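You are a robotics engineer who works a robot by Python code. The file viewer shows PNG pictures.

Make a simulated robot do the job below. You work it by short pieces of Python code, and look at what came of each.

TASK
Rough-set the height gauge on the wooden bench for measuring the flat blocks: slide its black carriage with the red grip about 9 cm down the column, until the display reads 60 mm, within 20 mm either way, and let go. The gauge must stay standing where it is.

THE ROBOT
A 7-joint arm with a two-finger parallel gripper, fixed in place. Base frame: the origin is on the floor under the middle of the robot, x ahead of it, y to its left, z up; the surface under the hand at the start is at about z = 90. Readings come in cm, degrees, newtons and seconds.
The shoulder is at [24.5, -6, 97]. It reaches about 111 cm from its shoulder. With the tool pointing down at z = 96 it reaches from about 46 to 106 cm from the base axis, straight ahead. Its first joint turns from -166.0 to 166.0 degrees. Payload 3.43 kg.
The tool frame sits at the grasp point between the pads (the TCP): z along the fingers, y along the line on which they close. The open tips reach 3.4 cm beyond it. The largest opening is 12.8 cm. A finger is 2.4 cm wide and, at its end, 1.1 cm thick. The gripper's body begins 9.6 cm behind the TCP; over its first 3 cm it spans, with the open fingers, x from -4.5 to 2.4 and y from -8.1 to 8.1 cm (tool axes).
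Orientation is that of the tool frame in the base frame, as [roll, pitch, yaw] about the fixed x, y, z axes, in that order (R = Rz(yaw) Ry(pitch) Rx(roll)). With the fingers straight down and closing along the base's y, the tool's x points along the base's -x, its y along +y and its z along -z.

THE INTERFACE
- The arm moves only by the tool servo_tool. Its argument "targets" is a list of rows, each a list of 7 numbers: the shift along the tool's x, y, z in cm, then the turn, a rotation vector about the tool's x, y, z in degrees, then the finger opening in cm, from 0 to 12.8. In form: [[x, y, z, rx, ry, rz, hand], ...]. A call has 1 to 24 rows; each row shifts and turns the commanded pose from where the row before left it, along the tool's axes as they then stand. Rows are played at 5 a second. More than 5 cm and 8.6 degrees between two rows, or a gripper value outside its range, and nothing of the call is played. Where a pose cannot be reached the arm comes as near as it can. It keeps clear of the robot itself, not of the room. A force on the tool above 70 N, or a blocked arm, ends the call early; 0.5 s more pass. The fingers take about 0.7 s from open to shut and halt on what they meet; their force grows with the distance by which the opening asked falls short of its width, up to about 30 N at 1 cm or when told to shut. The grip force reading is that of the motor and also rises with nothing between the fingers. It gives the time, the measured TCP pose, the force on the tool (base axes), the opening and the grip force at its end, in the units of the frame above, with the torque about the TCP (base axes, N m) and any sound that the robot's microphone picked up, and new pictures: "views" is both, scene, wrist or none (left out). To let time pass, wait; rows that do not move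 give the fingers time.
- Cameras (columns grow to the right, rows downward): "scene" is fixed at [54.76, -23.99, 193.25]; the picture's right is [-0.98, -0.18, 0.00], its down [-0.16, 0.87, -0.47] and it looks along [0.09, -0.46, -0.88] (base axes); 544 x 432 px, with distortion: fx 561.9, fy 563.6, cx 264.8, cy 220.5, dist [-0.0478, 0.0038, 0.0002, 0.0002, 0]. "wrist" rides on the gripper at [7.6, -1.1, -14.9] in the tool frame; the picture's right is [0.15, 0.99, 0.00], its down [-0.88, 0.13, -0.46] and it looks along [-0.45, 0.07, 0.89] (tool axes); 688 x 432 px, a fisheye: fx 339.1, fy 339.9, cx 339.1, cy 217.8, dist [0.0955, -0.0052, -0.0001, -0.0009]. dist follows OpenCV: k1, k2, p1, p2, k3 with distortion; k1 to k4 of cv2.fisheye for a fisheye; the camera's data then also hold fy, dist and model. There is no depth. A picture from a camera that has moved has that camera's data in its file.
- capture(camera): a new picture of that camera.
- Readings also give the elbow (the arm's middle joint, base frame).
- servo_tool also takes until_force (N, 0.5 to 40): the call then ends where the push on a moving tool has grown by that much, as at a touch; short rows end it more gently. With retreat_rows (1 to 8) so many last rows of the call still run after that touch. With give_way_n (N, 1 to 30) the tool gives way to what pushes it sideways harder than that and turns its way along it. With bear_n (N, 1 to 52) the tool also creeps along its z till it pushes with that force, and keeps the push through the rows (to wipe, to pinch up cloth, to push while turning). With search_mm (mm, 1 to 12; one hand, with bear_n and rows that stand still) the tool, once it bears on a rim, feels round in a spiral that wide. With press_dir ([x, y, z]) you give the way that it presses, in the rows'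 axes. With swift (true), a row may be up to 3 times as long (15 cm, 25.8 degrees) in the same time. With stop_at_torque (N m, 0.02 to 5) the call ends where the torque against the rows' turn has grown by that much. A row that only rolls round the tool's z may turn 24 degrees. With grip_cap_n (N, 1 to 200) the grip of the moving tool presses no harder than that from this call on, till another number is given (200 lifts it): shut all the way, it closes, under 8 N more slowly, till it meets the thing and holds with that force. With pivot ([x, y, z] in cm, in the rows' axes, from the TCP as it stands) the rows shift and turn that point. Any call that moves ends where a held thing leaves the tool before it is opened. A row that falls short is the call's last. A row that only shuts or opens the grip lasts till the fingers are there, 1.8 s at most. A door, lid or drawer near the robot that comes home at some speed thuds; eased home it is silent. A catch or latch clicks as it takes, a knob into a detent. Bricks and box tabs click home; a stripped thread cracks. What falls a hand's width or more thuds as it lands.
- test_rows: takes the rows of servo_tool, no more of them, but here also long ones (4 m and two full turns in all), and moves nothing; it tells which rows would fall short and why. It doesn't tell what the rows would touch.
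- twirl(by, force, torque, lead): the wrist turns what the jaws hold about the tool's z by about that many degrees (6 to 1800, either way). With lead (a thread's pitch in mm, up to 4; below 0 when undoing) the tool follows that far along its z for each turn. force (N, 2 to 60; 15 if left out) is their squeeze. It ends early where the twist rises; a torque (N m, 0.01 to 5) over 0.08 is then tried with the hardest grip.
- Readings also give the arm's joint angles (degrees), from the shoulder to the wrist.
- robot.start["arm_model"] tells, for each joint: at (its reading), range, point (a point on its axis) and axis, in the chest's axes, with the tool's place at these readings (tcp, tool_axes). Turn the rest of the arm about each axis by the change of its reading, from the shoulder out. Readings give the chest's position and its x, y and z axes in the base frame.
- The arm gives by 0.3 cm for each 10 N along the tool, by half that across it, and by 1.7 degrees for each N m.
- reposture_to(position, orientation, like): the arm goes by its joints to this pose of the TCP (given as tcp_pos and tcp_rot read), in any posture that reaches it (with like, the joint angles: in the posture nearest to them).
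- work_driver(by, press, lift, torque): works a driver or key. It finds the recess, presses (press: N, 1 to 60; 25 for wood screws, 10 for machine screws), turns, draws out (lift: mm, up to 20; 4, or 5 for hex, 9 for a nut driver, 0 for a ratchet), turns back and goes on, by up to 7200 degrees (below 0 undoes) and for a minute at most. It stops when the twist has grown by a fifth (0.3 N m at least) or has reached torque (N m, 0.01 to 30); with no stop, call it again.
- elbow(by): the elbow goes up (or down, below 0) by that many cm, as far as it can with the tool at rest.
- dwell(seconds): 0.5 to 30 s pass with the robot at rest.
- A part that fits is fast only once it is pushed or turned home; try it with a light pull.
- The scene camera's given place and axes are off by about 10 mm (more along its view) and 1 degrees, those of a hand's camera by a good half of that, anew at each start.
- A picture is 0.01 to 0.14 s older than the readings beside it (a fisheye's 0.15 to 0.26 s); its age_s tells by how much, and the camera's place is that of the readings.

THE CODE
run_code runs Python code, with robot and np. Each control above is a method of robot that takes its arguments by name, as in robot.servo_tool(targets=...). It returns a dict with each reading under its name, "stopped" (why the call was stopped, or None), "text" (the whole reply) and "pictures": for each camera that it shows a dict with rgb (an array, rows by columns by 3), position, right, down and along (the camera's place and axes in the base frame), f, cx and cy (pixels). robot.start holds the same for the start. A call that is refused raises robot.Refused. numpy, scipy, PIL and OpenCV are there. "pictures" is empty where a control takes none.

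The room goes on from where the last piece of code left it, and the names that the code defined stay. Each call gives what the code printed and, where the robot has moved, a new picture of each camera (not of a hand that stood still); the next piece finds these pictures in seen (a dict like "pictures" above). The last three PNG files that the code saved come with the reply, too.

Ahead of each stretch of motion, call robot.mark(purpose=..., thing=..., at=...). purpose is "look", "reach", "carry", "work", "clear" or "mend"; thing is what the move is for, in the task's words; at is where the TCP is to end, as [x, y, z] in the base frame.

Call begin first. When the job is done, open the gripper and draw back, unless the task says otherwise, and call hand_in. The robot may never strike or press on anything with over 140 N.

Request:
begin()

```text
The code runs in /workdir/runs/start0.
time_s: 0.0
tcp_pos: [50.59, -28.49, 138.36]
tcp_rot: [180.0, 0.0, -179.9]
ft_force: [-0.3, -0.1, 0.0]
torque: [-0.01, 0.0, -0.02]
opening: 12.79
grasp_force: 0.0
joint angles: [27.7, -7.8, -12.9, 71.7, -2.9, 115.4, -38.0]
elbow: [22.53, -5.72, 142.81]
chest position: [25.73, 0.03, 96.6]
chest axes: [[0.9999, 0.0003, -0.0137], [-0.0003, 1.0, 0.0], [0.0137, 0.0, 0.9999]]
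at 0 s; pictures: scene, wrist
```

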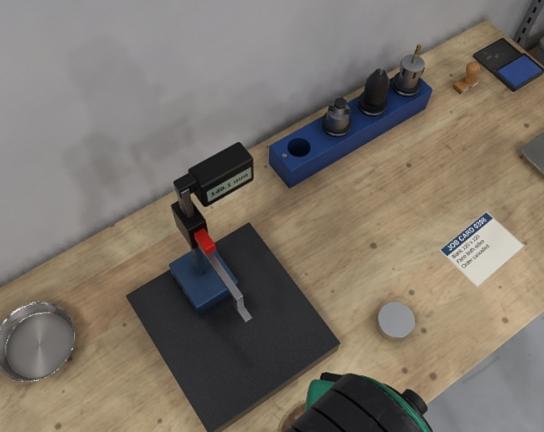

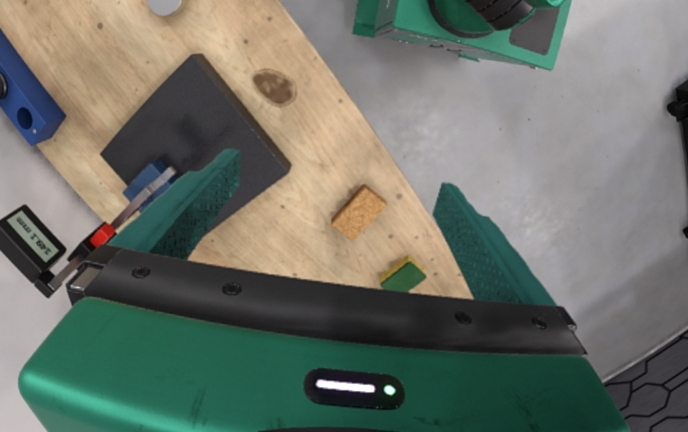

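```python
import cv2, numpy as np
from PIL import Image
print(robot.start.keys())
P=robot.start['pictures']
for k in P:
    print(k,{a:(b if a!='rgb' else b.shape) for a,b in P[k].items()})
print(robot.start['arm_model'])
def crop(img,box,s,name):
    Image.fromarray(img).crop(box).resize((int((box[2]-box[0])*s),int((box[3]-box[1])*s)),Image.BICUBIC).save(name)
crop(P['scene']['rgb'],(140,130,290,340),6,'a.png')
crop(P['wrist']['rgb'],(0,140,200,310),6,'b.png')
```

```text
dict_keys(['stopped', 'text', 'time_s', 'tcp_pos', 'tcp_rot', 'ft_force', 'torque', 'opening', 'grasp_force', 'joint angles', 'elbow', 'chest position', 'chest axes', 'pictures', 'arm_model'])
scene {'position': array([ 54.76, -23.99, 193.25]), 'right': array([-0.9829, -0.1844,  0.    ]), 'down': array([-0.1631,  0.8697, -0.4658]), 'along': array([ 0.0859, -0.4578, -0.8849]), 'f': 561.9, 'cx': 264.8, 'cy': 220.5, 'fy': 563.6, 'dist': array([-0.0478,  0.0038,  0.0002,  0.0002,  0.    ]), 'model': 'radial', 'age_s': 0.093, 'rgb': (432, 544, 3)}
wrist {'position': array([ 42.87, -29.59, 153.14]), 'right': array([-0.1465,  0.9892, -0.0012]), 'down': array([0.8803, 0.131 , 0.456 ]), 'along': array([ 0.4512,  0.0657, -0.89  ]), 'f': 339.1, 'cx': 339.1, 'cy': 217.8, 'fy': 339.9, 'dist': array([ 0.0955, -0.0052, -0.0001, -0.0009]), 'model': 'fisheye', 'age_s': 0.228, 'rgb': (432, 688, 3)}
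{'at': [27.75, -7.79, -12.92, 71.67, -2.87, 115.39, -38.01], 'range': [[-164.0, 164.0], [-84.0, 118.0], [-147.0, 147.0], [2.0, 147.0], [-84.0, 84.0], [-115.0, 115.0], [-172.0, 172.0]], 'point': [[-1.12, -6.0, -14.65], [-1.33, -6.0, 0.35], [-3.15, -5.13, 13.87], [-4.31, -5.8, 46.02], [15.45, -23.62, 63.9], [21.49, -28.42, 67.76], [21.68, -28.42, 60.76]], 'axis': [[0.0137, 0.0, -0.9999], [0.4656, 0.885, 0.0063], [-0.1334, 0.0631, 0.989], [0.6494, 0.7595, 0.0391], [0.3621, -0.2635, -0.8941], [0.615, 0.7883, 0.0167], [0.0268, 0.0003, -0.9996]], 'slides': [False, False, False, False, False, False, False], 'tcp': [22.17, -28.41, 42.67], 'tool_axes': [[-0.9996, -0.0006, -0.0268], [-0.0006, 1.0, 0.0003], [0.0268, 0.0003, -0.9996]]}
at 0 s; pictures: a.png, b.png
```

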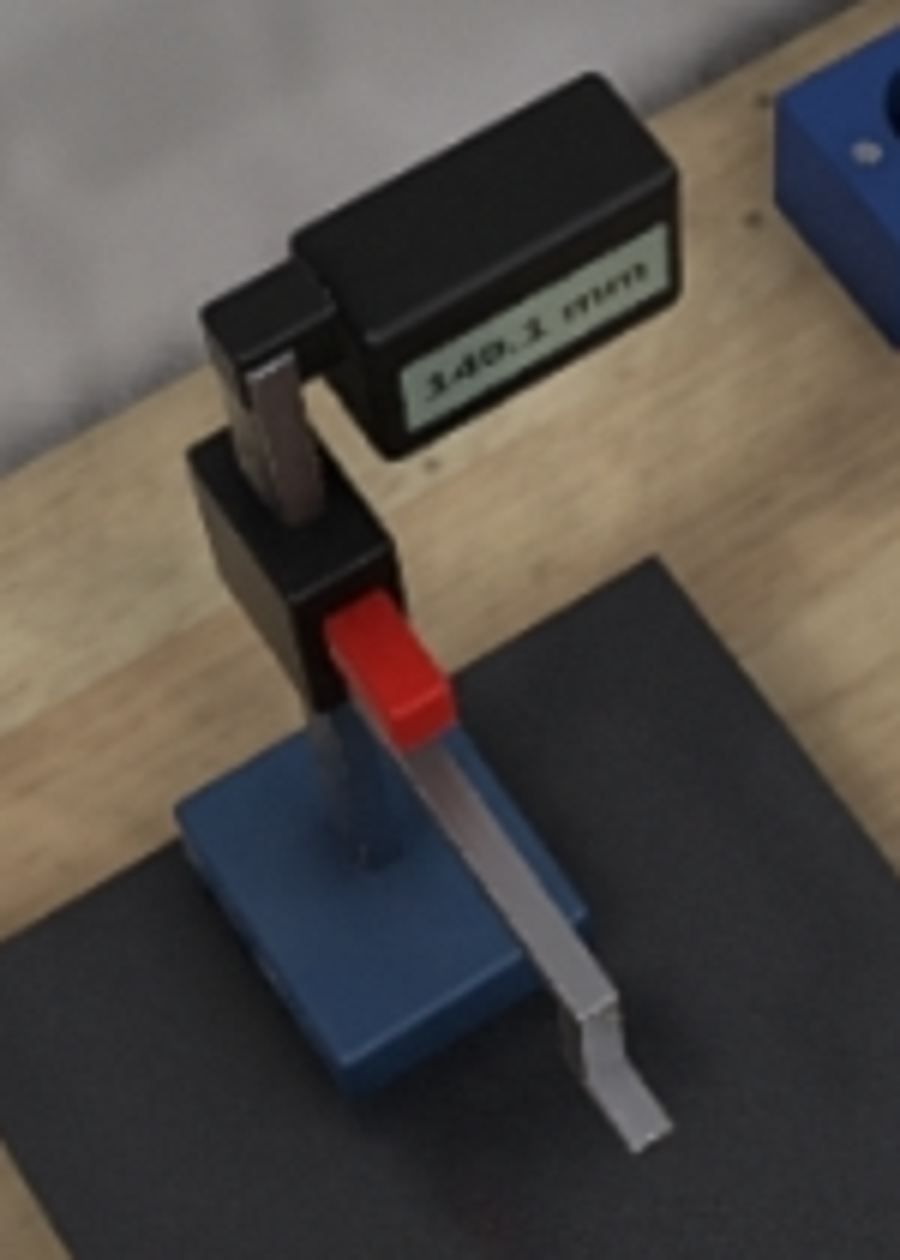

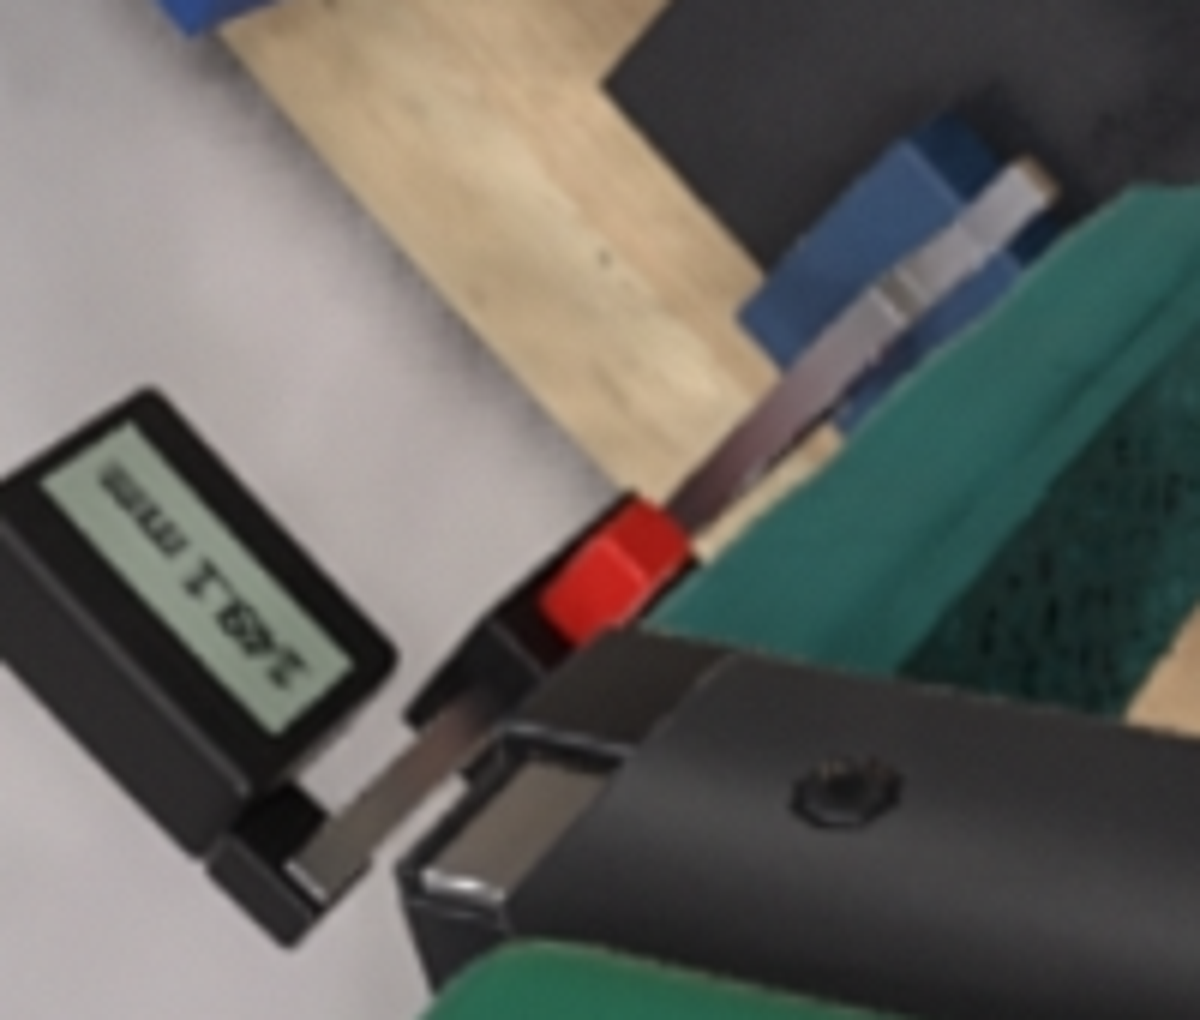

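```python
def ray(c,u,v):
    K=np.array([[c['f'],0,c['cx']],[0,c['fy'],c['cy']],[0,0,1.]])
    p=np.array([[[u,v]]],float)
    if c['model']=='fisheye': q=cv2.fisheye.undistortPoints(p,K,np.array(c['dist'],float))[0,0]
    else: q=cv2.undistortPoints(p,K,np.array(c['dist'],float))[0,0]
    d=q[0]*c['right']+q[1]*c['down']+c['along']
    return np.array(c['position'],float),d/np.linalg.norm(d)
def proj(c,X):
    K=np.array([[c['f'],0,c['cx']],[0,c['fy'],c['cy']],[0,0,1.]])
    R=np.array([c['right'],c['down'],c['along']])
    Y=(np.atleast_2d(X)-c['position'])@R.T
    if c['model']=='fisheye': return cv2.fisheye.projectPoints(Y.reshape(-1,1,3),np.zeros(3),np.zeros(3),K,np.array(c['dist'],float))[0].reshape(-1,2)
    return cv2.projectPoints(Y.reshape(-1,1,3),np.zeros(3),np.zeros(3),K,np.array(c['dist'],float))[0].reshape(-1,2)
def tri(rays):
    A=np.zeros((3,3));b=np.zeros(3)
    for o,d in rays:
        M=np.eye(3)-np.outer(d,d);A+=M;b+=M@o
    X=np.linalg.solve(A,b)
    return X,[round(float(np.linalg.norm(np.cross(X-o,d))),2) for o,d in rays]
def atz(c,u,v,z):
    o,d=ray(c,u,v);return o+d*(z-o[2])/d[2]
S=P['scene'];W=P['wrist']
sc=lambda x,y:(140+(x+.5)/6-.5,130+(y+.5)/6-.5)
wc=lambda x,y:((x+.5)/6-.5,140+(y+.5)/6-.5)
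F={'lcdTL':((400,372),(278,738)),'lcdBL':((410,432),(355,665)),'lcdBR':((668,290),(130,422)),'lcdTR':((667,222),(42,480)),
'gBL':((325,620),(580,645)),'gBR':((385,590),(540,597)),'gFR':((450,683),(605,535)),'gFL':((392,712),(650,585)),'gFLb':((403,750),(692,545)),'gFRb':((455,725),(640,498)),
'tipL':((635,1150),(1060,190)),'tipR':((673,1130),(1025,155)),'plate':((655,557),(603,85)),'baseFR':((585,912),(905,140)),
'colTL':((248,375),(325,900)),'colTR':((293,355),(287,866)),'armL':((582,1020),(905,320)),'armR':((618,998),(875,288)),'carFR':((390,540),(490,620))}
X={}
for k,(a,b) in F.items():
    X[k],e=tri([ray(S,*sc(*a)),ray(W,*wc(*b))]);print(k,X[k].round(2),e)
for n,a,b in [('pl2',(340,344),(193,54)),('pl3',(209,431),(288,168)),('disc',(396,319),(165,0))]:
    print(n,tri([ray(S,*a),ray(W,*b)]))
crop(S['rgb'],(0,0,544,432),2,'a.png');crop(W['rgb'],(0,0,688,432),2,'b.png')
```

```text
lcdTL [ 70.16 -63.59 123.87] [0.77, 0.77]
lcdBL [ 70.16 -63.66 120.93] [0.82, 0.82]
lcdBR [ 64.56 -68.58 121.27] [0.82, 0.82]
lcdTR [ 64.63 -68.83 123.92] [0.75, 0.75]
gBL [ 71.99 -60.58 116.32] [1.01, 1.01]
gBR [ 70.72 -61.57 116.36] [0.9, 0.9]
gFR [ 68.54 -59.24 116.36] [0.81, 0.81]
gFL [ 69.84 -58.29 116.21] [0.84, 0.84]
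gFLb [ 69.63 -58.03 114.58] [0.87, 0.87]
gFRb [ 68.29 -58.84 115.08] [0.99, 0.99]
tipL [ 62.53 -51.17 106.61] [0.78, 0.78]
tipR [ 61.53 -51.79 107.14] [0.85, 0.85]
plate [ 67.1  -76.34  91.61] [1.0, 1.0]
baseFR [ 66.51 -62.14  94.84] [0.99, 0.99]
colTL [ 73.35 -62.22 125.17] [0.85, 0.85]
colTR [ 72.37 -62.8  125.39] [0.84, 0.84]
armL [ 63.9  -52.55 112.39] [0.87, 0.87]
armR [ 63.1  -53.2  112.56] [0.85, 0.85]
carFR [ 70.71 -62.31 117.59] [0.81, 0.81]
pl2 (array([ 45.97447402, -53.83230403,  94.22908707]), [0.81, 0.81])
pl3 (array([ 67.32300714, -36.24867433,  84.86907279]), [0.78, 0.78])
disc (array([ 36.87089059, -59.5160921 ,  95.17754234]), [0.35, 0.35])
at 0 s; pictures: a.png, b.png
```

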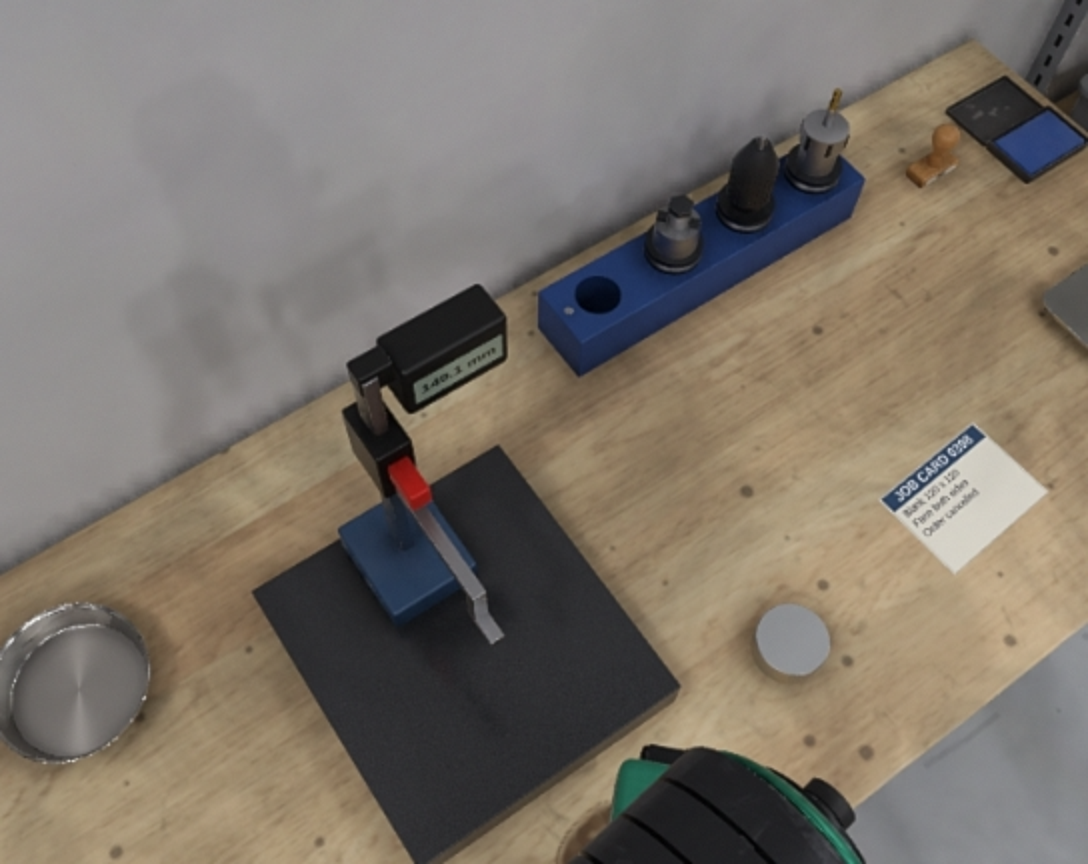

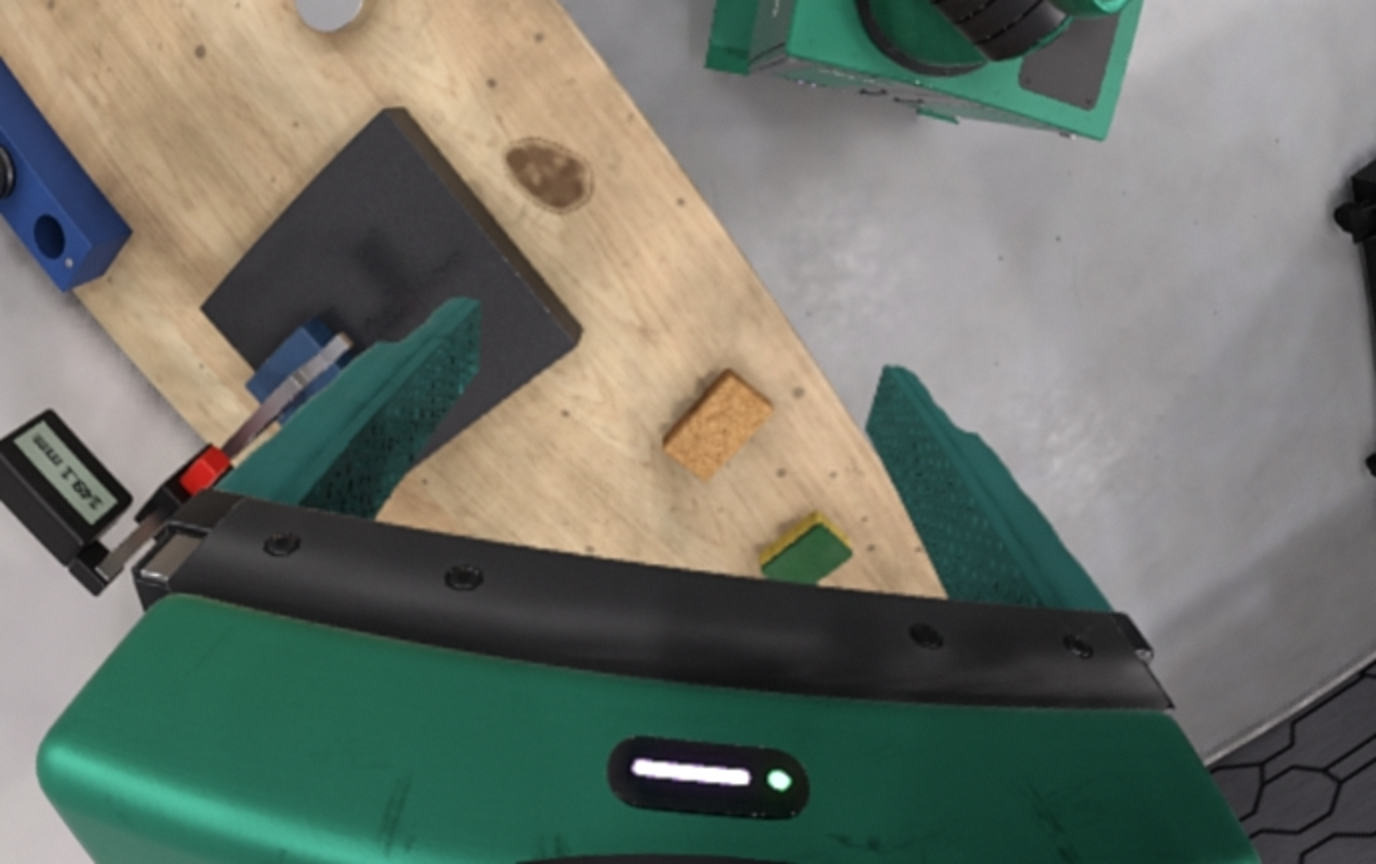

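```python
from scipy.spatial.transform import Rotation as Rot, Slerp
c=[atz(S,u,v,93) for u,v in [(126,296.5),(249,222.5),(339.5,343),(208,432)]]
print(np.round(c,1))
for a,b in [(0,3),(1,2),(0,1),(3,2)]:
    d=c[b]-c[a];print(np.linalg.norm(d),np.degrees(np.arctan2(d[1],d[0])))
c=[atz(W,u,v,93) for u,v in [(100.5,154),(192,54),(288.5,172)]]
print(np.round(c,1))
for a,b in [(0,1),(2,1)]:
    d=c[b]-c[a];print(np.linalg.norm(d),np.degrees(np.arctan2(d[1],d[0])))
c=[atz(S,*sc(u,v),95.5) for u,v in [(175,812),(343,1070),(585,912)]]
print('base',np.round(c,1))
for a,b in [(0,1),(1,2)]:
    d=c[b]-c[a];print(np.linalg.norm(d),np.degrees(np.arctan2(d[1],d[0])))
d=atz(S,*sc(618,998),112.5)-atz(S,*sc(443,748),112.5);print('arm',np.degrees(np.arctan2(d[1],d[0])))
Z=np.array([0,0,1.])
def toolR(head,a):
    f=np.array([np.cos(np.radians(head)),np.sin(np.radians(head)),0]);a=np.radians(a)
    z=-f*np.sin(a)-Z*np.cos(a);x=f*np.cos(a)-Z*np.sin(a)
    return np.column_stack([x,np.cross(z,x),z]),f
def pose(r): return np.array(r['tcp_pos'],float),Rot.from_euler('xyz',r['tcp_rot'],degrees=True).as_matrix()
def rows_from(p0,R0,poses):
    rows=[];p,R=p0,R0
    for q,Q,h in poses:
        rows.append([*(R.T@(q-p)),*Rot.from_matrix(R.T@Q).as_rotvec(degrees=True),h]);p,R=q,Q
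    return [[float(v) for v in r] for r in rows]
def line(p0,R0,h0,p1,R1,h1,n,ease=True):
    sl=Slerp([0,1],Rot.from_matrix([R0,R1]));out=[]
    for i in range(1,n+1):
        t=i/n;s=t*t*(3-2*t) if ease else t
        out.append((p0+(p1-p0)*s,sl(s).as_matrix(),h0+(h1-h0)*s))
    return out
p0,R0=pose(robot.start)
Rg,f=toolR(133,50)
face=np.array([71.35,-61.07,114.8])
tipc=face+1.3*f
pg=tipc-3.4*Rg[:,2]
pre=pg-8*Rg[:,2]
print(pg,pre,Rot.from_matrix(Rg).as_euler('xyz',degrees=True))
rows=rows_from(p0,R0,line(p0,R0,12.8,pre,Rg,5.5,14))
print(np.round(rows,1))
print(robot.test_rows(targets=rows+rows_from(pre,Rg,[(pg,Rg,5.5),(pg-9*Z,Rg,5.5),(pre-9*Z,Rg,5.5)]))['text'])
```

```text
[[ 87.3 -55.1  93. ]
 [ 67.5 -74.8  93. ]
 [ 46.6 -53.7  93. ]
 [ 66.5 -34.4  93. ]]
29.33069439121185 135.09980749196487
29.733572104230426 134.86328901751475
27.899551105839038 -135.0745844740479
27.780959656547907 -135.90575753778307
[[ 66.  -76.   93. ]
 [ 45.5 -55.2  93. ]
 [ 65.2 -36.   93. ]]
29.24445330412035 134.53638991231256
27.518726784934117 -135.75791808964098
base [[ 80.4 -61.9  95.5]
 [ 73.1 -54.7  95.5]
 [ 67.  -61.   95.5]]
10.248505887816382 134.89793094095185
8.863182231889281 -134.06173503221055
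arm 134.95887312474144
[ 68.68710255 -58.2143921  116.98547787] [ 64.50757412 -53.73239658 122.12777875] [-180.   50.  133.]
[[-0.2 -0.4  0.2  0.3 -0.7  0.6 12.7]
 [-0.6 -1.   0.7  0.8 -1.9  1.8 12.4]
 [-0.9 -1.5  1.1  1.3 -3.   2.8 11.9]
 [-1.2 -1.9  1.5  1.6 -3.8  3.5 11.4]
 [-1.4 -2.   1.9  1.9 -4.4  4.1 10.7]
 [-1.5 -2.   2.2  2.1 -4.8  4.5  9.9]
 [-1.5 -1.9  2.5  2.2 -5.   4.7  9.2]
 [-1.4 -1.7  2.7  2.2 -5.   4.7  8.4]
 [-1.2 -1.4  2.8  2.1 -4.8  4.5  7.6]
 [-1.  -1.1  2.7  1.9 -4.4  4.1  6.9]
 [-0.7 -0.8  2.4  1.6 -3.8  3.5  6.4]
 [-0.5 -0.6  1.9  1.3 -3.   2.8  5.9]
 [-0.3 -0.3  1.3  0.8 -1.9  1.8  5.6]
 [-0.1 -0.1  0.5  0.3 -0.7  0.6  5.5]]
every row is in reach
at 0 s; pictures: scene, wrist
```

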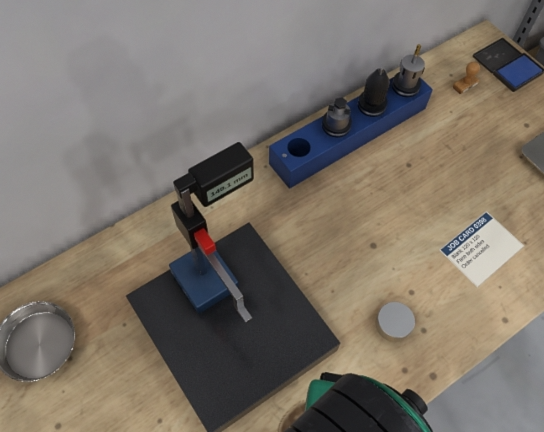

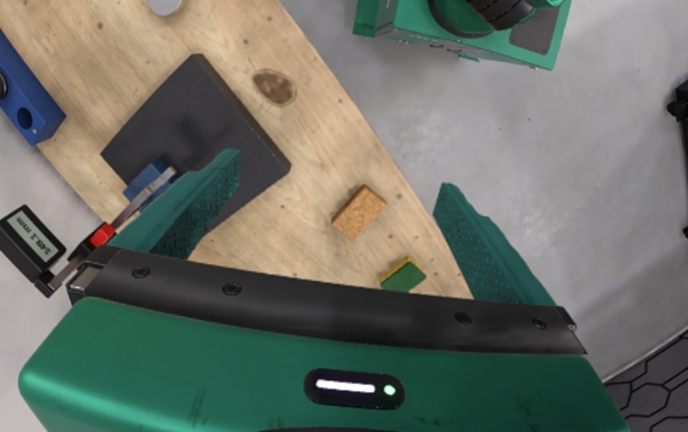

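```python
Rg,f=toolR(135,50)
face=np.array([71.1,-61.3,114.8])
pg=face+1.3*f-3.4*Rg[:,2]
pre=pg-8*Rg[:,2]
rows=rows_from(p0,R0,line(p0,R0,12.8,pre,Rg,5.5,14))
robot.mark(purpose="reach",thing="red grip of the height gauge's carriage",at=[float(v) for v in pg])
r1=robot.servo_tool(targets=rows)
print(r1['text'],pre)
cmd=(pre.copy(),Rg.copy())
```

```text
time_s: 4.0
tcp_pos: [63.72, -54.19, 121.92]
tcp_rot: [-179.9, 50.1, 135.3]
ft_force: [0.5, 0.1, -0.1]
torque: [-0.03, -0.03, -0.02]
opening: 5.59
grasp_force: 0.1
joint angles: [-8.2, -7.0, -58.1, 104.7, -0.4, 28.7, -7.2]
elbow: [21.61, -10.05, 142.41]
joints allow a turn about the tool's z of: [180.0, -160.0]
chest position: [25.72, 0.02, 96.59]
chest axes: [[0.9999, 0.0003, -0.0137], [-0.0003, 1.0, 0.0001], [0.0137, 0.0, 0.9999]] [ 64.00566367 -54.20566367 122.12777875]
at 4 s; pictures: scene, wrist
```

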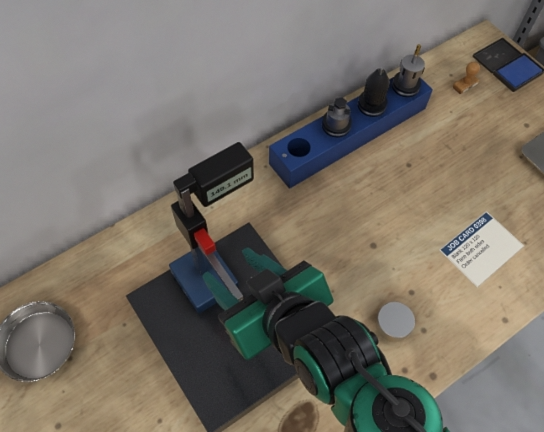

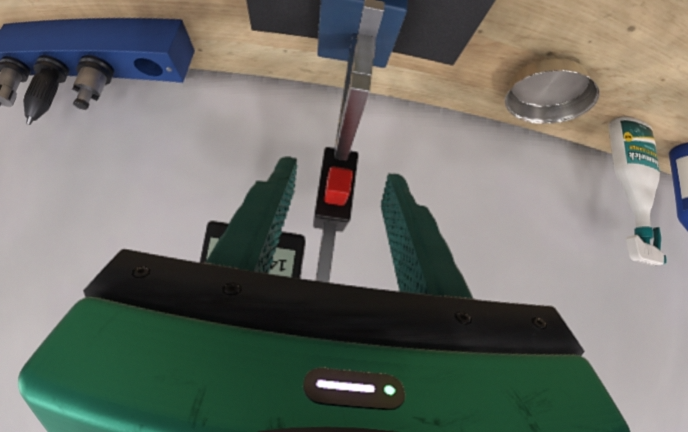

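```python
S1=seen['scene'];W1=seen['wrist']
print({a:b for a,b in W1.items() if a!='rgb'})
crop(W1['rgb'],(270,130,420,250),8,'a.png')
crop(S1['rgb'],(160,190,300,320),8,'b.png')
crop(W1['rgb'],(230,0,500,160),5,'c.png')
p1,R1=pose(r1)
for s in (-1,1):
  for x in (-0.6,0,0.6):
    t=p1+R1@np.array([x,s*2.8,3.4]);print(s,x,t.round(2),(proj(W1,t)-[270,130]+.5)*8,(proj(S1,t)-[160,190]+.5)*8)
for k in X:
    if k[0]=='g':print(k,(proj(W1,X[k])-[270,130]+.5)*8)
```

```text
{'position': array([ 51.39, -43.47, 125.9 ]), 'right': array([ 0.628 ,  0.7697, -0.1148]), 'down': array([ 0.2464, -0.0568,  0.9675]), 'along': array([ 0.7381, -0.6359, -0.2254]), 'f': 339.1, 'cx': 339.1, 'cy': 217.8, 'fy': 339.9, 'dist': array([ 0.0955, -0.0052, -0.0001, -0.0009]), 'model': 'fisheye', 'age_s': 0.226}
-1 -0.6 [ 63.87 -58.29 120.2 ] [[162.72752401 490.03957695]] [[696.62711075 398.67152239]]
-1 0 [ 63.6  -58.02 119.74] [[169.97979638 414.76161878]] [[709.18741039 425.58058692]]
-1 0.6 [ 63.32 -57.75 119.28] [[177.56290963 337.68972805]] [[721.66809702 452.31709772]]
1 -0.6 [ 67.82 -54.31 120.2 ] [[905.98857322 592.35337776]] [[434.00475255 560.74787823]]
1 0 [ 67.54 -54.04 119.74] [[922.35662683 519.64737605]] [[447.64805353 587.60963458]]
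1 0.6 [ 67.27 -53.77 119.28] [[938.99387919 445.21386005]] [[461.20427439 614.29514002]]
gBL [[639.98762489 397.26400521]]
gBR [[488.83523094 372.45959025]]
gFR [[527.4497539  259.21860288]]
gFL [[695.10802405 278.99639775]]
gFLb [[720.31770224 108.29687873]]
gFRb [[559.12579891 114.65384586]]
at 4 s; pictures: a.png, b.png, c.png
```

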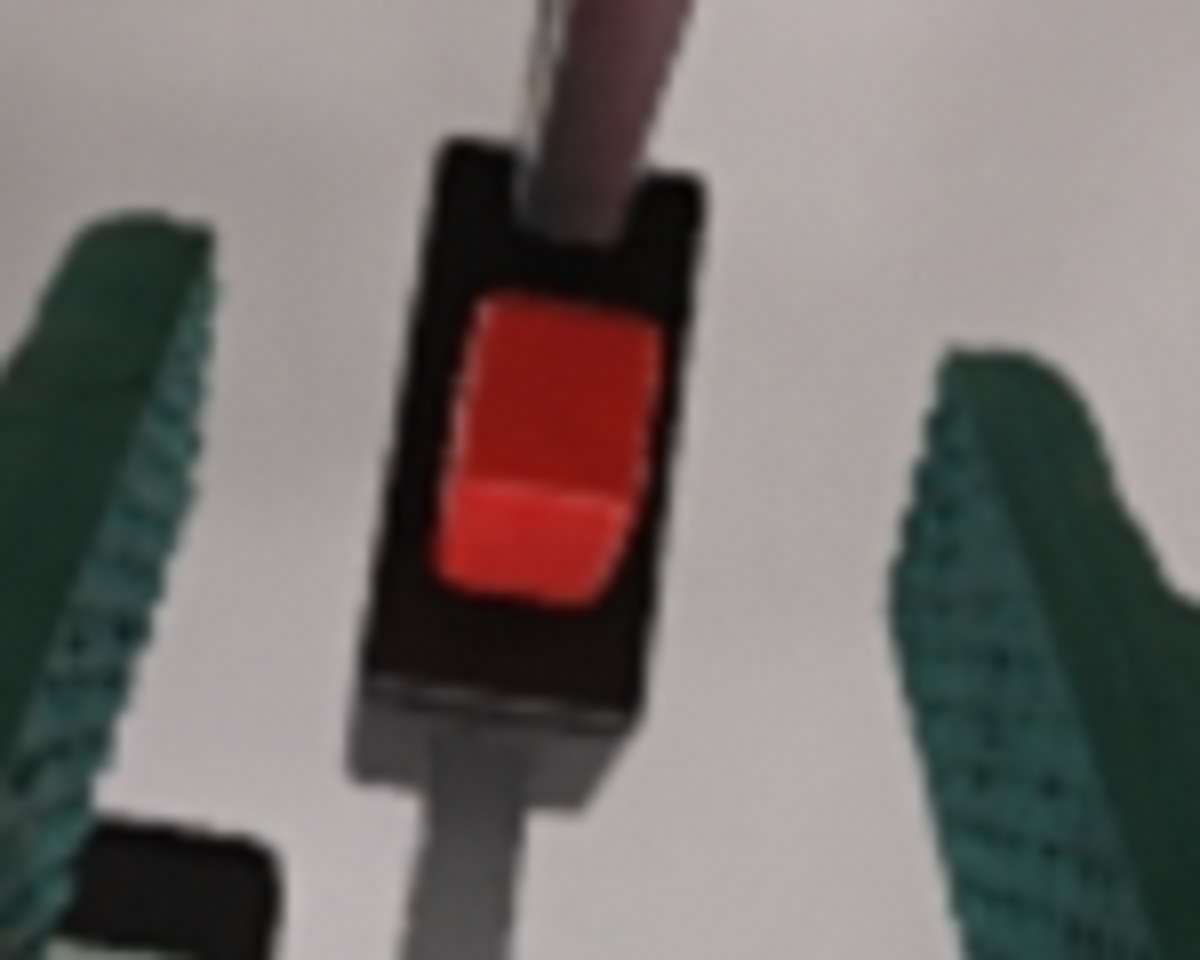

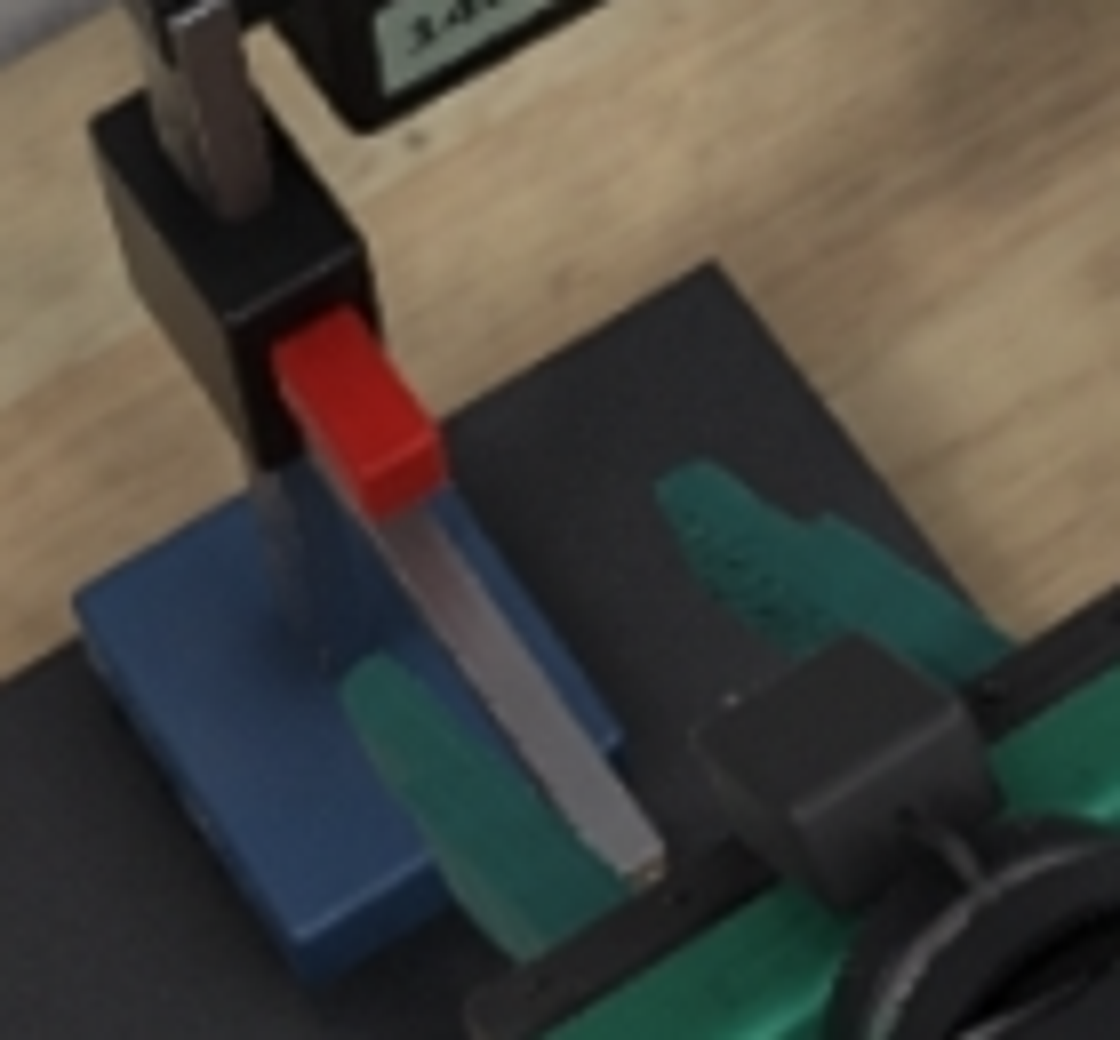

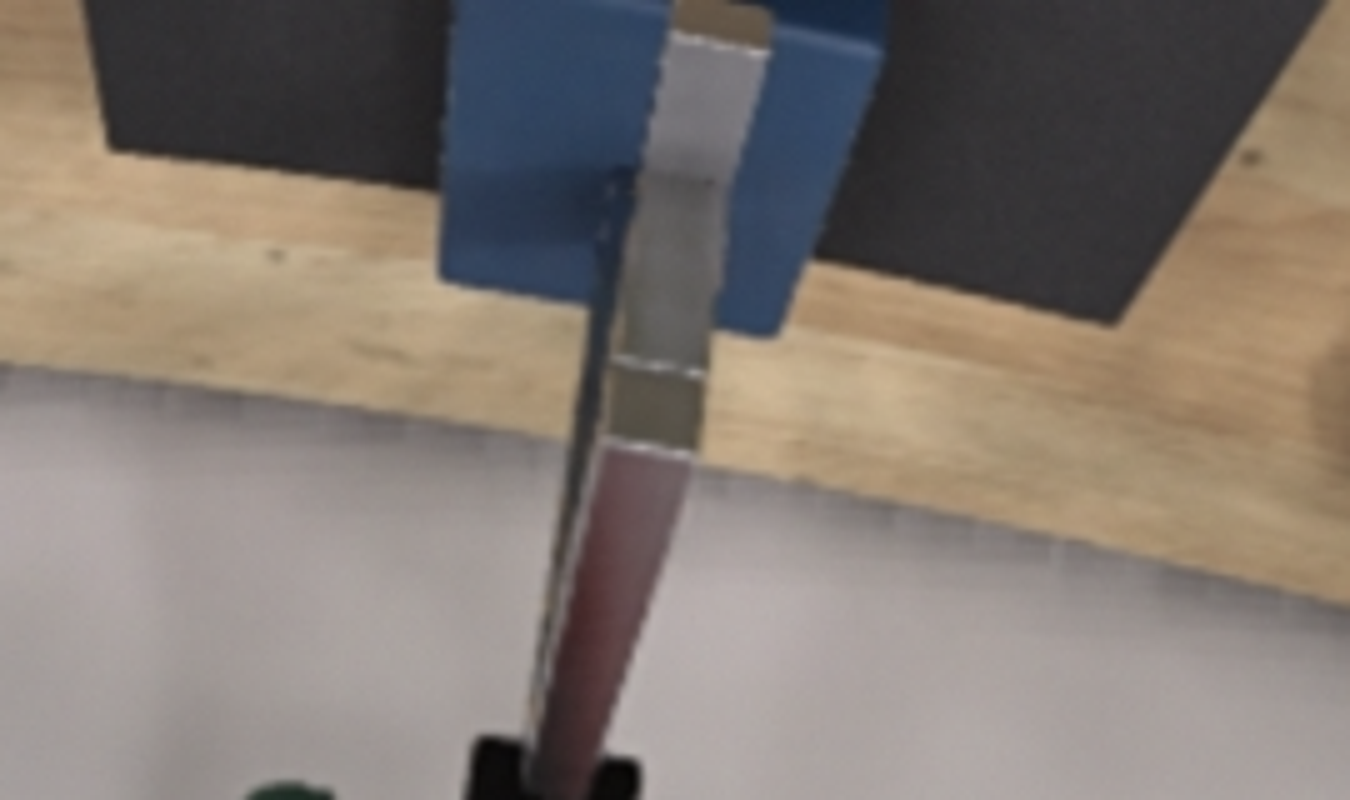

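```python
from scipy.optimize import least_squares
mk=lambda ox,oy,s:(lambda x,y:(ox+(x+.5)/s-.5,oy+(y+.5)/s-.5))
w1a=mk(270,130,8);s1b=mk(160,190,8);w1c=mk(230,0,5);full=mk(0,0,2)
obs=[]
for k,(a,b) in F.items():
    if k[0]!='g' and k not in('carFR',): obs.append((k,'S',sc(*a)))
    if k[:3]!='tip': obs.append((k,'W0',wc(*b)))
for k,v in dict(carFL=(230,320),carFR=(362,243),carBL=(90,125),carFLb=(260,472),gBL=(273,347),gBR=(350,303),gFR=(438,428),gFL=(362,475),gFLb=(375,522),gFRb=(447,478),baseBL=(75,600),baseFL=(298,940)).items(): obs.append((k,'S',s1b(*v)))
for k,v in dict(gFRb=(482,290),gFLb=(665,318),gFR=(452,480),gFL=(637,503),gBR=(432,585),gBL=(598,610),carFR=(365,680),carFL=(643,716),carBL=(583,808),carFLb=(708,175)).items(): obs.append((k,'W1',w1a(*v)))
for k,v in dict(plate=(108,150),plateBL=(1115,323),baseBR=(440,275),baseBL=(778,338),baseFL=(883,50),tipR=(672,35),tipL=(768,52),armR=(605,440),armL=(697,457)).items(): obs.append((k,'W1',w1c(*v)))
obs+= [('plateBL','S',full(252,593)),('baseBR','W0',wc(738,318)),('plFR','S',full(679,686)),('plFR','W0',full(384,108)),
 ('dot','S',full(569,311)),('dot','W0',full(68,263)),('dot','W1',(168.5,70)),('spot','W0',wc(604,259)),('spot','W1',w1c(277,256)),('spot','S',s1b(415,138))]
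names=sorted({o[0] for o in obs})
cams={'S':S,'W0':W,'W1':W1};tp={'W0':(p0,R0,12.79),'W1':(p1,R1,5.59)}
tips=[('W0','W0',-1,1,full(480,299)),('W0','W0',1,1,full(886,366)),('W1','W1',-1,1,w1a(213,228)),('W1','W1',1,1,w1a(945,345)),('S','W1',-1,-1,s1b(657,485)),('S','W1',1,-1,s1b(390,652))]
def adj(n,v,c=None,T=None):
    c=dict(c or cams[n])
    if n=='S': dp=v[0:3];Q=Rot.from_rotvec(v[3:6],degrees=True).as_matrix()
    else:
        R=(T or tp[n])[1];dp=R@v[6:9];Q=Rot.from_rotvec(R@v[9:12],degrees=True).as_matrix()
    c['position']=c['position']+dp
    for a in('right','down','along'):c[a]=Q@c[a]
    return c
def res(v):
    C={n:adj(n,v) for n in cams};Xs=dict(zip(names,v[14:].reshape(-1,3)));r=[]
    for k,n,uv in obs:r+=list((proj(C[n],Xs[k])[0]-uv)/0.7)
    for n,t,sy,sx,uv in tips:
        p,R,h=tp[t];r+=list((proj(C[n],p+R@np.array([sx*v[12],sy*h/2,v[13]]))[0]-uv)/1.2)
    r+=list(v[0:3]/1.0)+list(v[3:6]/0.8)+list(v[6:9]/0.5)+list(v[9:12]/0.5)+[(v[12]-.7)/.3,(v[13]-3.4)/.1]
    return np.array(r)
def solve():
    x0=np.concatenate([np.zeros(12),[.7,3.4]]+[tri([ray(cams[n],*uv) for k2,n,uv in obs if k2==k])[0] for k in names])
    return least_squares(res,x0,loss='soft_l1')
sol=solve();v=sol.x
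print(v[:14].round(2),np.sqrt(np.mean(sol.fun**2)))
print(sol.fun[2*len(obs):2*len(obs)+12].round(1))
Xs=dict(zip(names,v[14:].reshape(-1,3)))
cov=np.linalg.inv(sol.jac.T@sol.jac);sd=np.sqrt(np.diag(cov))[14:].reshape(-1,3)
lat=Rg[:,1]
for i,k in enumerate(names):
    d=Xs[k]-p1;print(k,Xs[k].round(2),'f,lat',round(d@f,2),round(d@lat,2),sd[i].round(2))
```

```text
[-0.24 -0.22 -0.08 -1.4   0.14  0.09 -0.04  0.17 -1.46  0.95 -0.36 -0.71
  0.99  3.37] 0.6680352991646334
[-0.2  3.3 -0.2  2.   0.7 -2.6 -0.8 -2.7 -1.   0.9 -0.8  0.3]
armL [ 63.59 -52.95 115.58] f,lat 0.96 0.78 [0.18 0.15 0.25]
armR [ 62.85 -53.7  115.57] f,lat 0.96 -0.27 [0.17 0.16 0.25]
baseBL [ 79.27 -63.48  98.84] f,lat -17.56 4.43 [0.31 0.29 0.41]
baseBR [ 73.46 -69.9   98.37] f,lat -18.0 -4.22 [0.56 0.72 0.8 ]
baseFL [ 72.22 -56.4   98.88] f,lat -7.57 4.45 [0.29 0.23 0.44]
baseFR [ 66.3  -62.76  98.36] f,lat -7.88 -4.24 [0.26 0.4  0.71]
carBL [ 75.85 -63.93 120.64] f,lat -15.47 1.69 [0.2  0.19 0.18]
carFL [ 72.33 -60.35 120.53] f,lat -10.44 1.73 [0.2  0.18 0.18]
carFLb [ 72.39 -60.43 114.24] f,lat -10.55 1.71 [0.2  0.19 0.22]
carFR [ 70.29 -62.42 120.59] f,lat -10.47 -1.17 [0.16 0.17 0.17]
colTL [ 72.85 -62.09 128.11] f,lat -12.04 0.87 [0.22 0.26 0.27]
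colTR [ 71.93 -62.68 128.31] f,lat -11.81 -0.2 [0.21 0.27 0.27]
dot [ 62.68 -92.52  97.77] f,lat -26.37 -27.83 [0.16 0.66 0.45]
gBL [ 71.56 -60.52 119.57] f,lat -10.02 1.07 [0.18 0.17 0.18]
gBR [ 70.32 -61.69 119.57] f,lat -9.97 -0.64 [0.17 0.18 0.18]
gFL [ 69.43 -58.37 119.29] f,lat -6.99 1.08 [0.16 0.15 0.18]
gFLb [ 69.37 -58.3  117.45] f,lat -6.9 1.09 [0.18 0.17 0.19]
gFR [ 68.23 -59.58 119.33] f,lat -7.0 -0.62 [0.15 0.17 0.18]
gFRb [ 68.23 -59.6  117.43] f,lat -7.02 -0.64 [0.17 0.18 0.19]
lcdBL [ 69.84 -63.7  123.87] f,lat -11.06 -2.4 [0.2  0.27 0.31]
lcdBR [ 64.52 -68.82 123.99] f,lat -10.91 -9.78 [0.17 0.32 0.31]
lcdTL [ 69.83 -63.56 126.76] f,lat -10.95 -2.31 [0.2  0.28 0.29]
lcdTR [ 64.58 -68.97 126.63] f,lat -11.06 -9.85 [0.17 0.31 0.29]
plFR [ 46.23 -56.24  94.38] f,lat 10.92 -13.82 [0.21 0.53 1.26]
plate [ 67.01 -76.82  95.32] f,lat -18.33 -13.67 [0.22 0.51 0.52]
plateBL [ 86.41 -57.33  95.2 ] f,lat -18.27 13.82 [0.39 0.28 0.46]
spot [ 76.26 -81.76  90.22] f,lat -28.37 -10.63 [0.34 0.62 0.65]
tipL [ 62.08 -51.41 111.3 ] f,lat 3.13 0.81 [0.2  0.17 0.35]
tipR [ 61.21 -52.1  111.46] f,lat 3.25 -0.3 [0.2  0.19 0.37]
at 4 s; pictures: none, as the robot has not moved
```

```python
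rc=robot.capture(camera='wrist');print(rc['text'])
W1b=rc['pictures']['wrist'];print({a:b for a,b in W1b.items() if a!='rgb'})
L=[(W,p0,R0),(W1,p1,R1)]
if 'tcp_pos' in rc: L.append((W1b,*pose(rc)))
for c,p,R in L:
    print((R.T@(c['position']-p)).round(2),[(R.T@c[a]).round(4) for a in('right','down','along')])
crop(W['rgb'],(190,130,490,240),4,'a.png')
crop(W1b['rgb'],(190,130,490,240),4,'b.png')
```

```text
taken
{'position': array([ 51.39, -43.47, 125.9 ]), 'right': array([ 0.628 ,  0.7697, -0.1148]), 'down': array([ 0.2464, -0.0568,  0.9675]), 'along': array([ 0.7381, -0.6359, -0.2254]), 'f': 339.1, 'cx': 339.1, 'cy': 217.8, 'fy': 339.9, 'dist': array([ 0.0955, -0.0052, -0.0001, -0.0009]), 'model': 'fisheye', 'age_s': 0.226}
[  7.72  -1.09 -14.78] [array([0.1448, 0.9895, 0.0012]), array([-0.8805,  0.1295, -0.456 ]), array([-0.4513,  0.0649,  0.89  ])]
[  7.41  -1.08 -15.06] [array([ 0.149 ,  0.9888, -0.001 ]), array([-0.8802,  0.1321, -0.4558]), array([-0.4505,  0.0687,  0.8901])]
at 4 s; pictures: a.png, b.png
```

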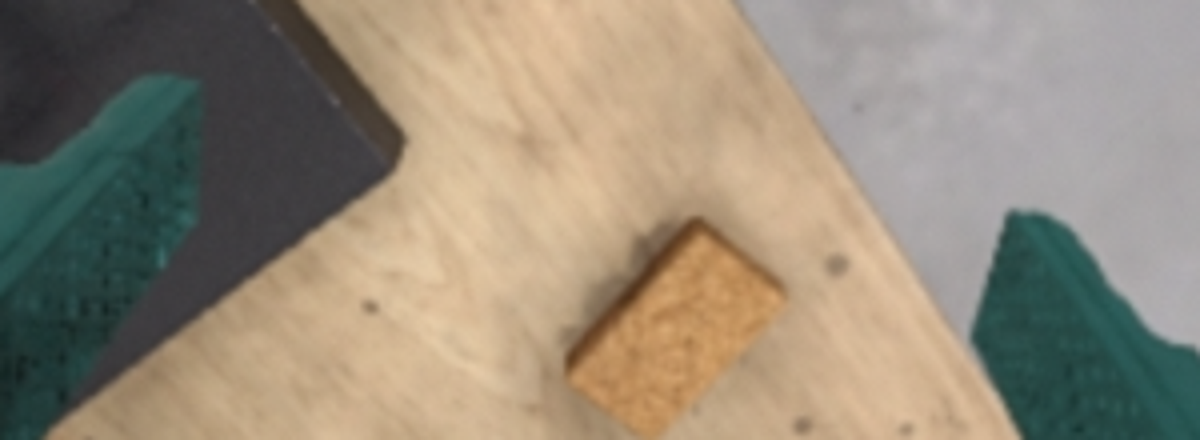

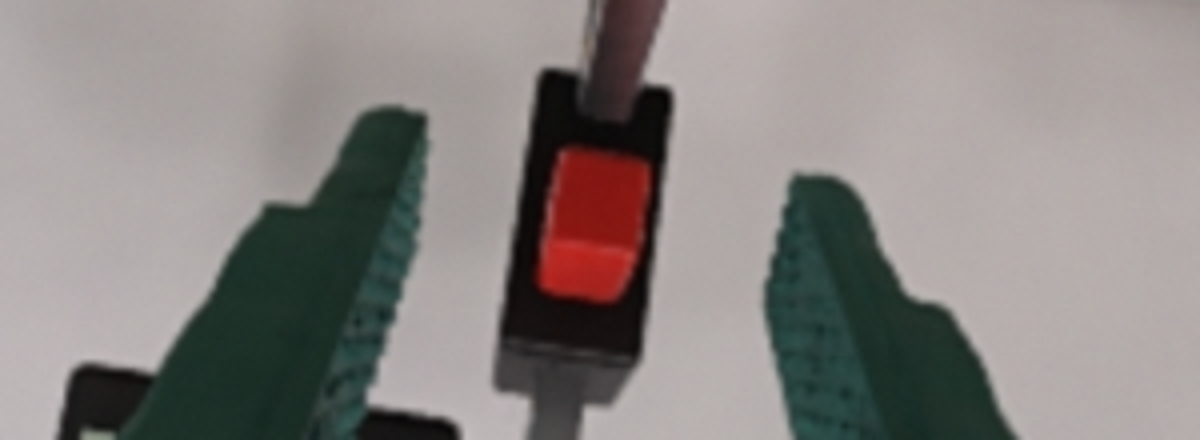

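```python
Mc=np.array([7.6,-1.1,-14.9])
Mr=Rot.from_matrix([R.T@np.column_stack([c['right'],c['down'],c['along']]) for c,p,R in L[:2]]).mean().as_matrix()
def tool_of(c):
    R=Rot.from_matrix(np.column_stack([c['right'],c['down'],c['along']])@Mr.T).as_matrix();return c['position']-R@Mc,R
t4=mk(190,130,4)
hs={'W0':12.8,'W1':5.55}
tips=[('W0','W0',-1,1,t4(202,82)),('W0','W0',1,1,t4(1010,210)),('W0','W0',-1,-1,t4(197,220)),('W0','W0',1,-1,t4(972,338)),
('W1','W1',-1,1,w1a(213,228)),('W1','W1',1,1,w1a(945,345)),('W1','W1',1,-1,w1a(888,595)),('S','W1',-1,-1,s1b(657,485)),('S','W1',1,-1,s1b(390,652))]
def fit(verbose=True):
    names=sorted({o[0] for o in obs});wn=[n for n in cams if n!='S'];nb=15+6*len(wn)
    def unpack(v):
        C={};T={}
        c=dict(S);Q=Rot.from_rotvec(v[3:6],degrees=True).as_matrix();c['position']=S['position']+v[:3]
        for a in('right','down','along'):c[a]=Q@S[a]
        C['S']=c
        for i,n in enumerate(wn):
            p,R=tool_of(cams[n]);e=v[15+6*i:21+6*i];p=p+e[:3];R=Rot.from_rotvec(e[3:],degrees=True).as_matrix()@R;T[n]=(p,R)
            c=dict(cams[n]);c['position']=p+R@(Mc+v[6:9]);A=R@Rot.from_rotvec(v[9:12],degrees=True).as_matrix()@Mr
            c['right'],c['down'],c['along']=A.T;C[n]=c
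        return C,T,dict(zip(names,v[nb:].reshape(-1,3)))
    def res(v):
        C,T,Xs=unpack(v);r=[]
        for k,n,uv in obs:r+=list((proj(C[n],Xs[k])[0]-uv)/0.7)
        for n,t,sy,sx,uv in tips:
            p,R=T[t];r+=list((proj(C[n],p+R@np.array([sx*v[12],sy*(hs[t]/2+v[14]),v[13]]))[0]-uv)/1.0)
        r+=list(v[0:3]/1.0)+list(v[3:6]/0.8)+list(v[6:9]/0.55)+list(v[9:12]/0.5)+[(v[12]-1.1)/.15,(v[13]-3.4)/.1,v[14]/.1]
        for i in range(len(wn)):e=v[15+6*i:21+6*i];r+=list(e[:3]/.1)+list(e[3:]/.15)
        for a,b in [('plate','plateBL'),('plate','plFR'),('baseBL','baseFL'),('baseFR','baseFL'),('baseBR','baseFR')]:r.append((Xs[a][2]-Xs[b][2])/.1)
        return np.array(r)
    x0=np.concatenate([np.zeros(12),[1.1,3.4,0],np.zeros(6*len(wn))]+[tri([ray(cams[n],*uv) for k2,n,uv in obs if k2==k])[0] for k in names])
    sol=least_squares(res,x0,loss='soft_l1');v=sol.x;C,T,Xs=unpack(v)
    print(v[:nb].round(2),np.sqrt(np.mean(sol.fun**2)));print(sol.fun[2*len(obs):2*len(obs)+2*len(tips)].round(1))
    sd=np.sqrt(np.diag(np.linalg.inv(sol.jac.T@sol.jac)))[nb:].reshape(-1,3);pl=T[wn[-1]][0];print('tcp',pl,tool_of(cams[wn[-1]])[0])
    for i,k in enumerate(names):
        d=Xs[k]-pl;print(k,Xs[k].round(2),'f,lat,z',round(d@f,2),round(d@lat,2),round(d[2],2),sd[i].round(2))
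    return C,T,Xs
C,T,Xs=fit()
```

```text
[-0.15 -0.56  0.72 -0.99  0.17  0.07  0.15  0.06 -1.59  0.66 -0.44 -0.66
  1.14  3.38  0.05  0.06  0.01  0.03 -0.04 -0.03  0.07 -0.06 -0.   -0.04
  0.02 -0.01 -0.01] 0.5040401591792445
[-0.4  0.1  0.2 -0.1 -0.5 -0.6  0.1 -0.7  1.1  0.3 -0.1 -0.2 -0.6  1.2
 -0.9  0.4 -0.8 -0. ]
tcp [ 63.70094402 -54.15279262 122.13046453] [ 63.756801   -54.15179582 122.16617208]
armL [ 63.75 -53.11 115.2 ] f,lat,z 0.7 0.77 -6.93 [0.18 0.16 0.21]
armR [ 63.   -53.89 115.18] f,lat,z 0.68 -0.3 -6.95 [0.18 0.17 0.21]
baseBL [ 79.57 -63.56  98.39] f,lat,z -17.87 4.57 -23.74 [0.34 0.32 0.39]
baseBR [ 73.38 -69.69  98.35] f,lat,z -17.84 -4.14 -23.78 [0.32 0.39 0.41]
baseFL [ 72.45 -56.43  98.38] f,lat,z -7.8 4.58 -23.75 [0.28 0.25 0.39]
baseFR [ 66.34 -62.64  98.36] f,lat,z -7.87 -4.14 -23.77 [0.24 0.31 0.4 ]
carBL [ 76.07 -64.12 120.5 ] f,lat,z -15.79 1.7 -1.64 [0.23 0.23 0.19]
carFL [ 72.53 -60.52 120.36] f,lat,z -10.75 1.74 -1.77 [0.22 0.21 0.17]
carFLb [ 72.6  -60.58 113.97] f,lat,z -10.84 1.74 -8.16 [0.22 0.21 0.21]
carFR [ 70.46 -62.62 120.41] f,lat,z -10.77 -1.21 -1.72 [0.19 0.2  0.17]
colTL [ 73.1  -62.41 127.89] f,lat,z -12.48 0.81 5.76 [0.23 0.26 0.26]
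colTR [ 72.16 -63.01 128.08] f,lat,z -12.25 -0.28 5.95 [0.23 0.26 0.26]
dot [ 62.75 -92.62  97.45] f,lat,z -26.53 -27.88 -24.69 [0.26 0.69 0.51]
gBL [ 71.75 -60.7  119.38] f,lat,z -10.32 1.06 -2.75 [0.2  0.2  0.17]
gBR [ 70.48 -61.88 119.38] f,lat,z -10.26 -0.67 -2.75 [0.2  0.2  0.18]
gFL [ 69.6  -58.54 119.08] f,lat,z -7.27 1.07 -3.05 [0.19 0.18 0.17]
gFLb [ 69.55 -58.46 117.21] f,lat,z -7.18 1.08 -4.92 [0.2  0.19 0.18]
gFR [ 68.39 -59.77 119.12] f,lat,z -7.29 -0.66 -3.01 [0.18 0.19 0.17]
gFRb [ 68.4  -59.8  117.17] f,lat,z -7.31 -0.67 -4.96 [0.2  0.21 0.18]
lcdBL [ 70.04 -63.99 123.61] f,lat,z -11.44 -2.47 1.48 [0.22 0.27 0.29]
lcdBR [ 64.66 -69.16 123.7 ] f,lat,z -11.29 -9.93 1.57 [0.2  0.32 0.3 ]
lcdTL [ 70.03 -63.88 126.52] f,lat,z -11.36 -2.4 4.39 [0.22 0.27 0.28]
lcdTR [ 64.72 -69.34 126.36] f,lat,z -11.46 -10.02 4.23 [0.2  0.32 0.28]
plFR [ 46.21 -55.89  94.88] f,lat,z 11.14 -13.59 -27.25 [0.23 0.3  0.47]
plate [ 67.14 -76.97  94.88] f,lat,z -18.57 -13.7 -27.25 [0.26 0.47 0.46]
plateBL [ 86.69 -57.25  94.88] f,lat,z -18.45 14.07 -27.25 [0.41 0.32 0.45]
spot [ 76.4  -81.76  89.93] f,lat,z -28.51 -10.54 -32.2 [0.4  0.66 0.69]
tipL [ 62.22 -51.52 110.78] f,lat,z 2.91 0.81 -11.35 [0.21 0.17 0.3 ]
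tipR [ 61.33 -52.24 110.93] f,lat,z 3.03 -0.33 -11.2 [0.21 0.19 0.31]
at 4 s; pictures: none, as the robot has not moved
```

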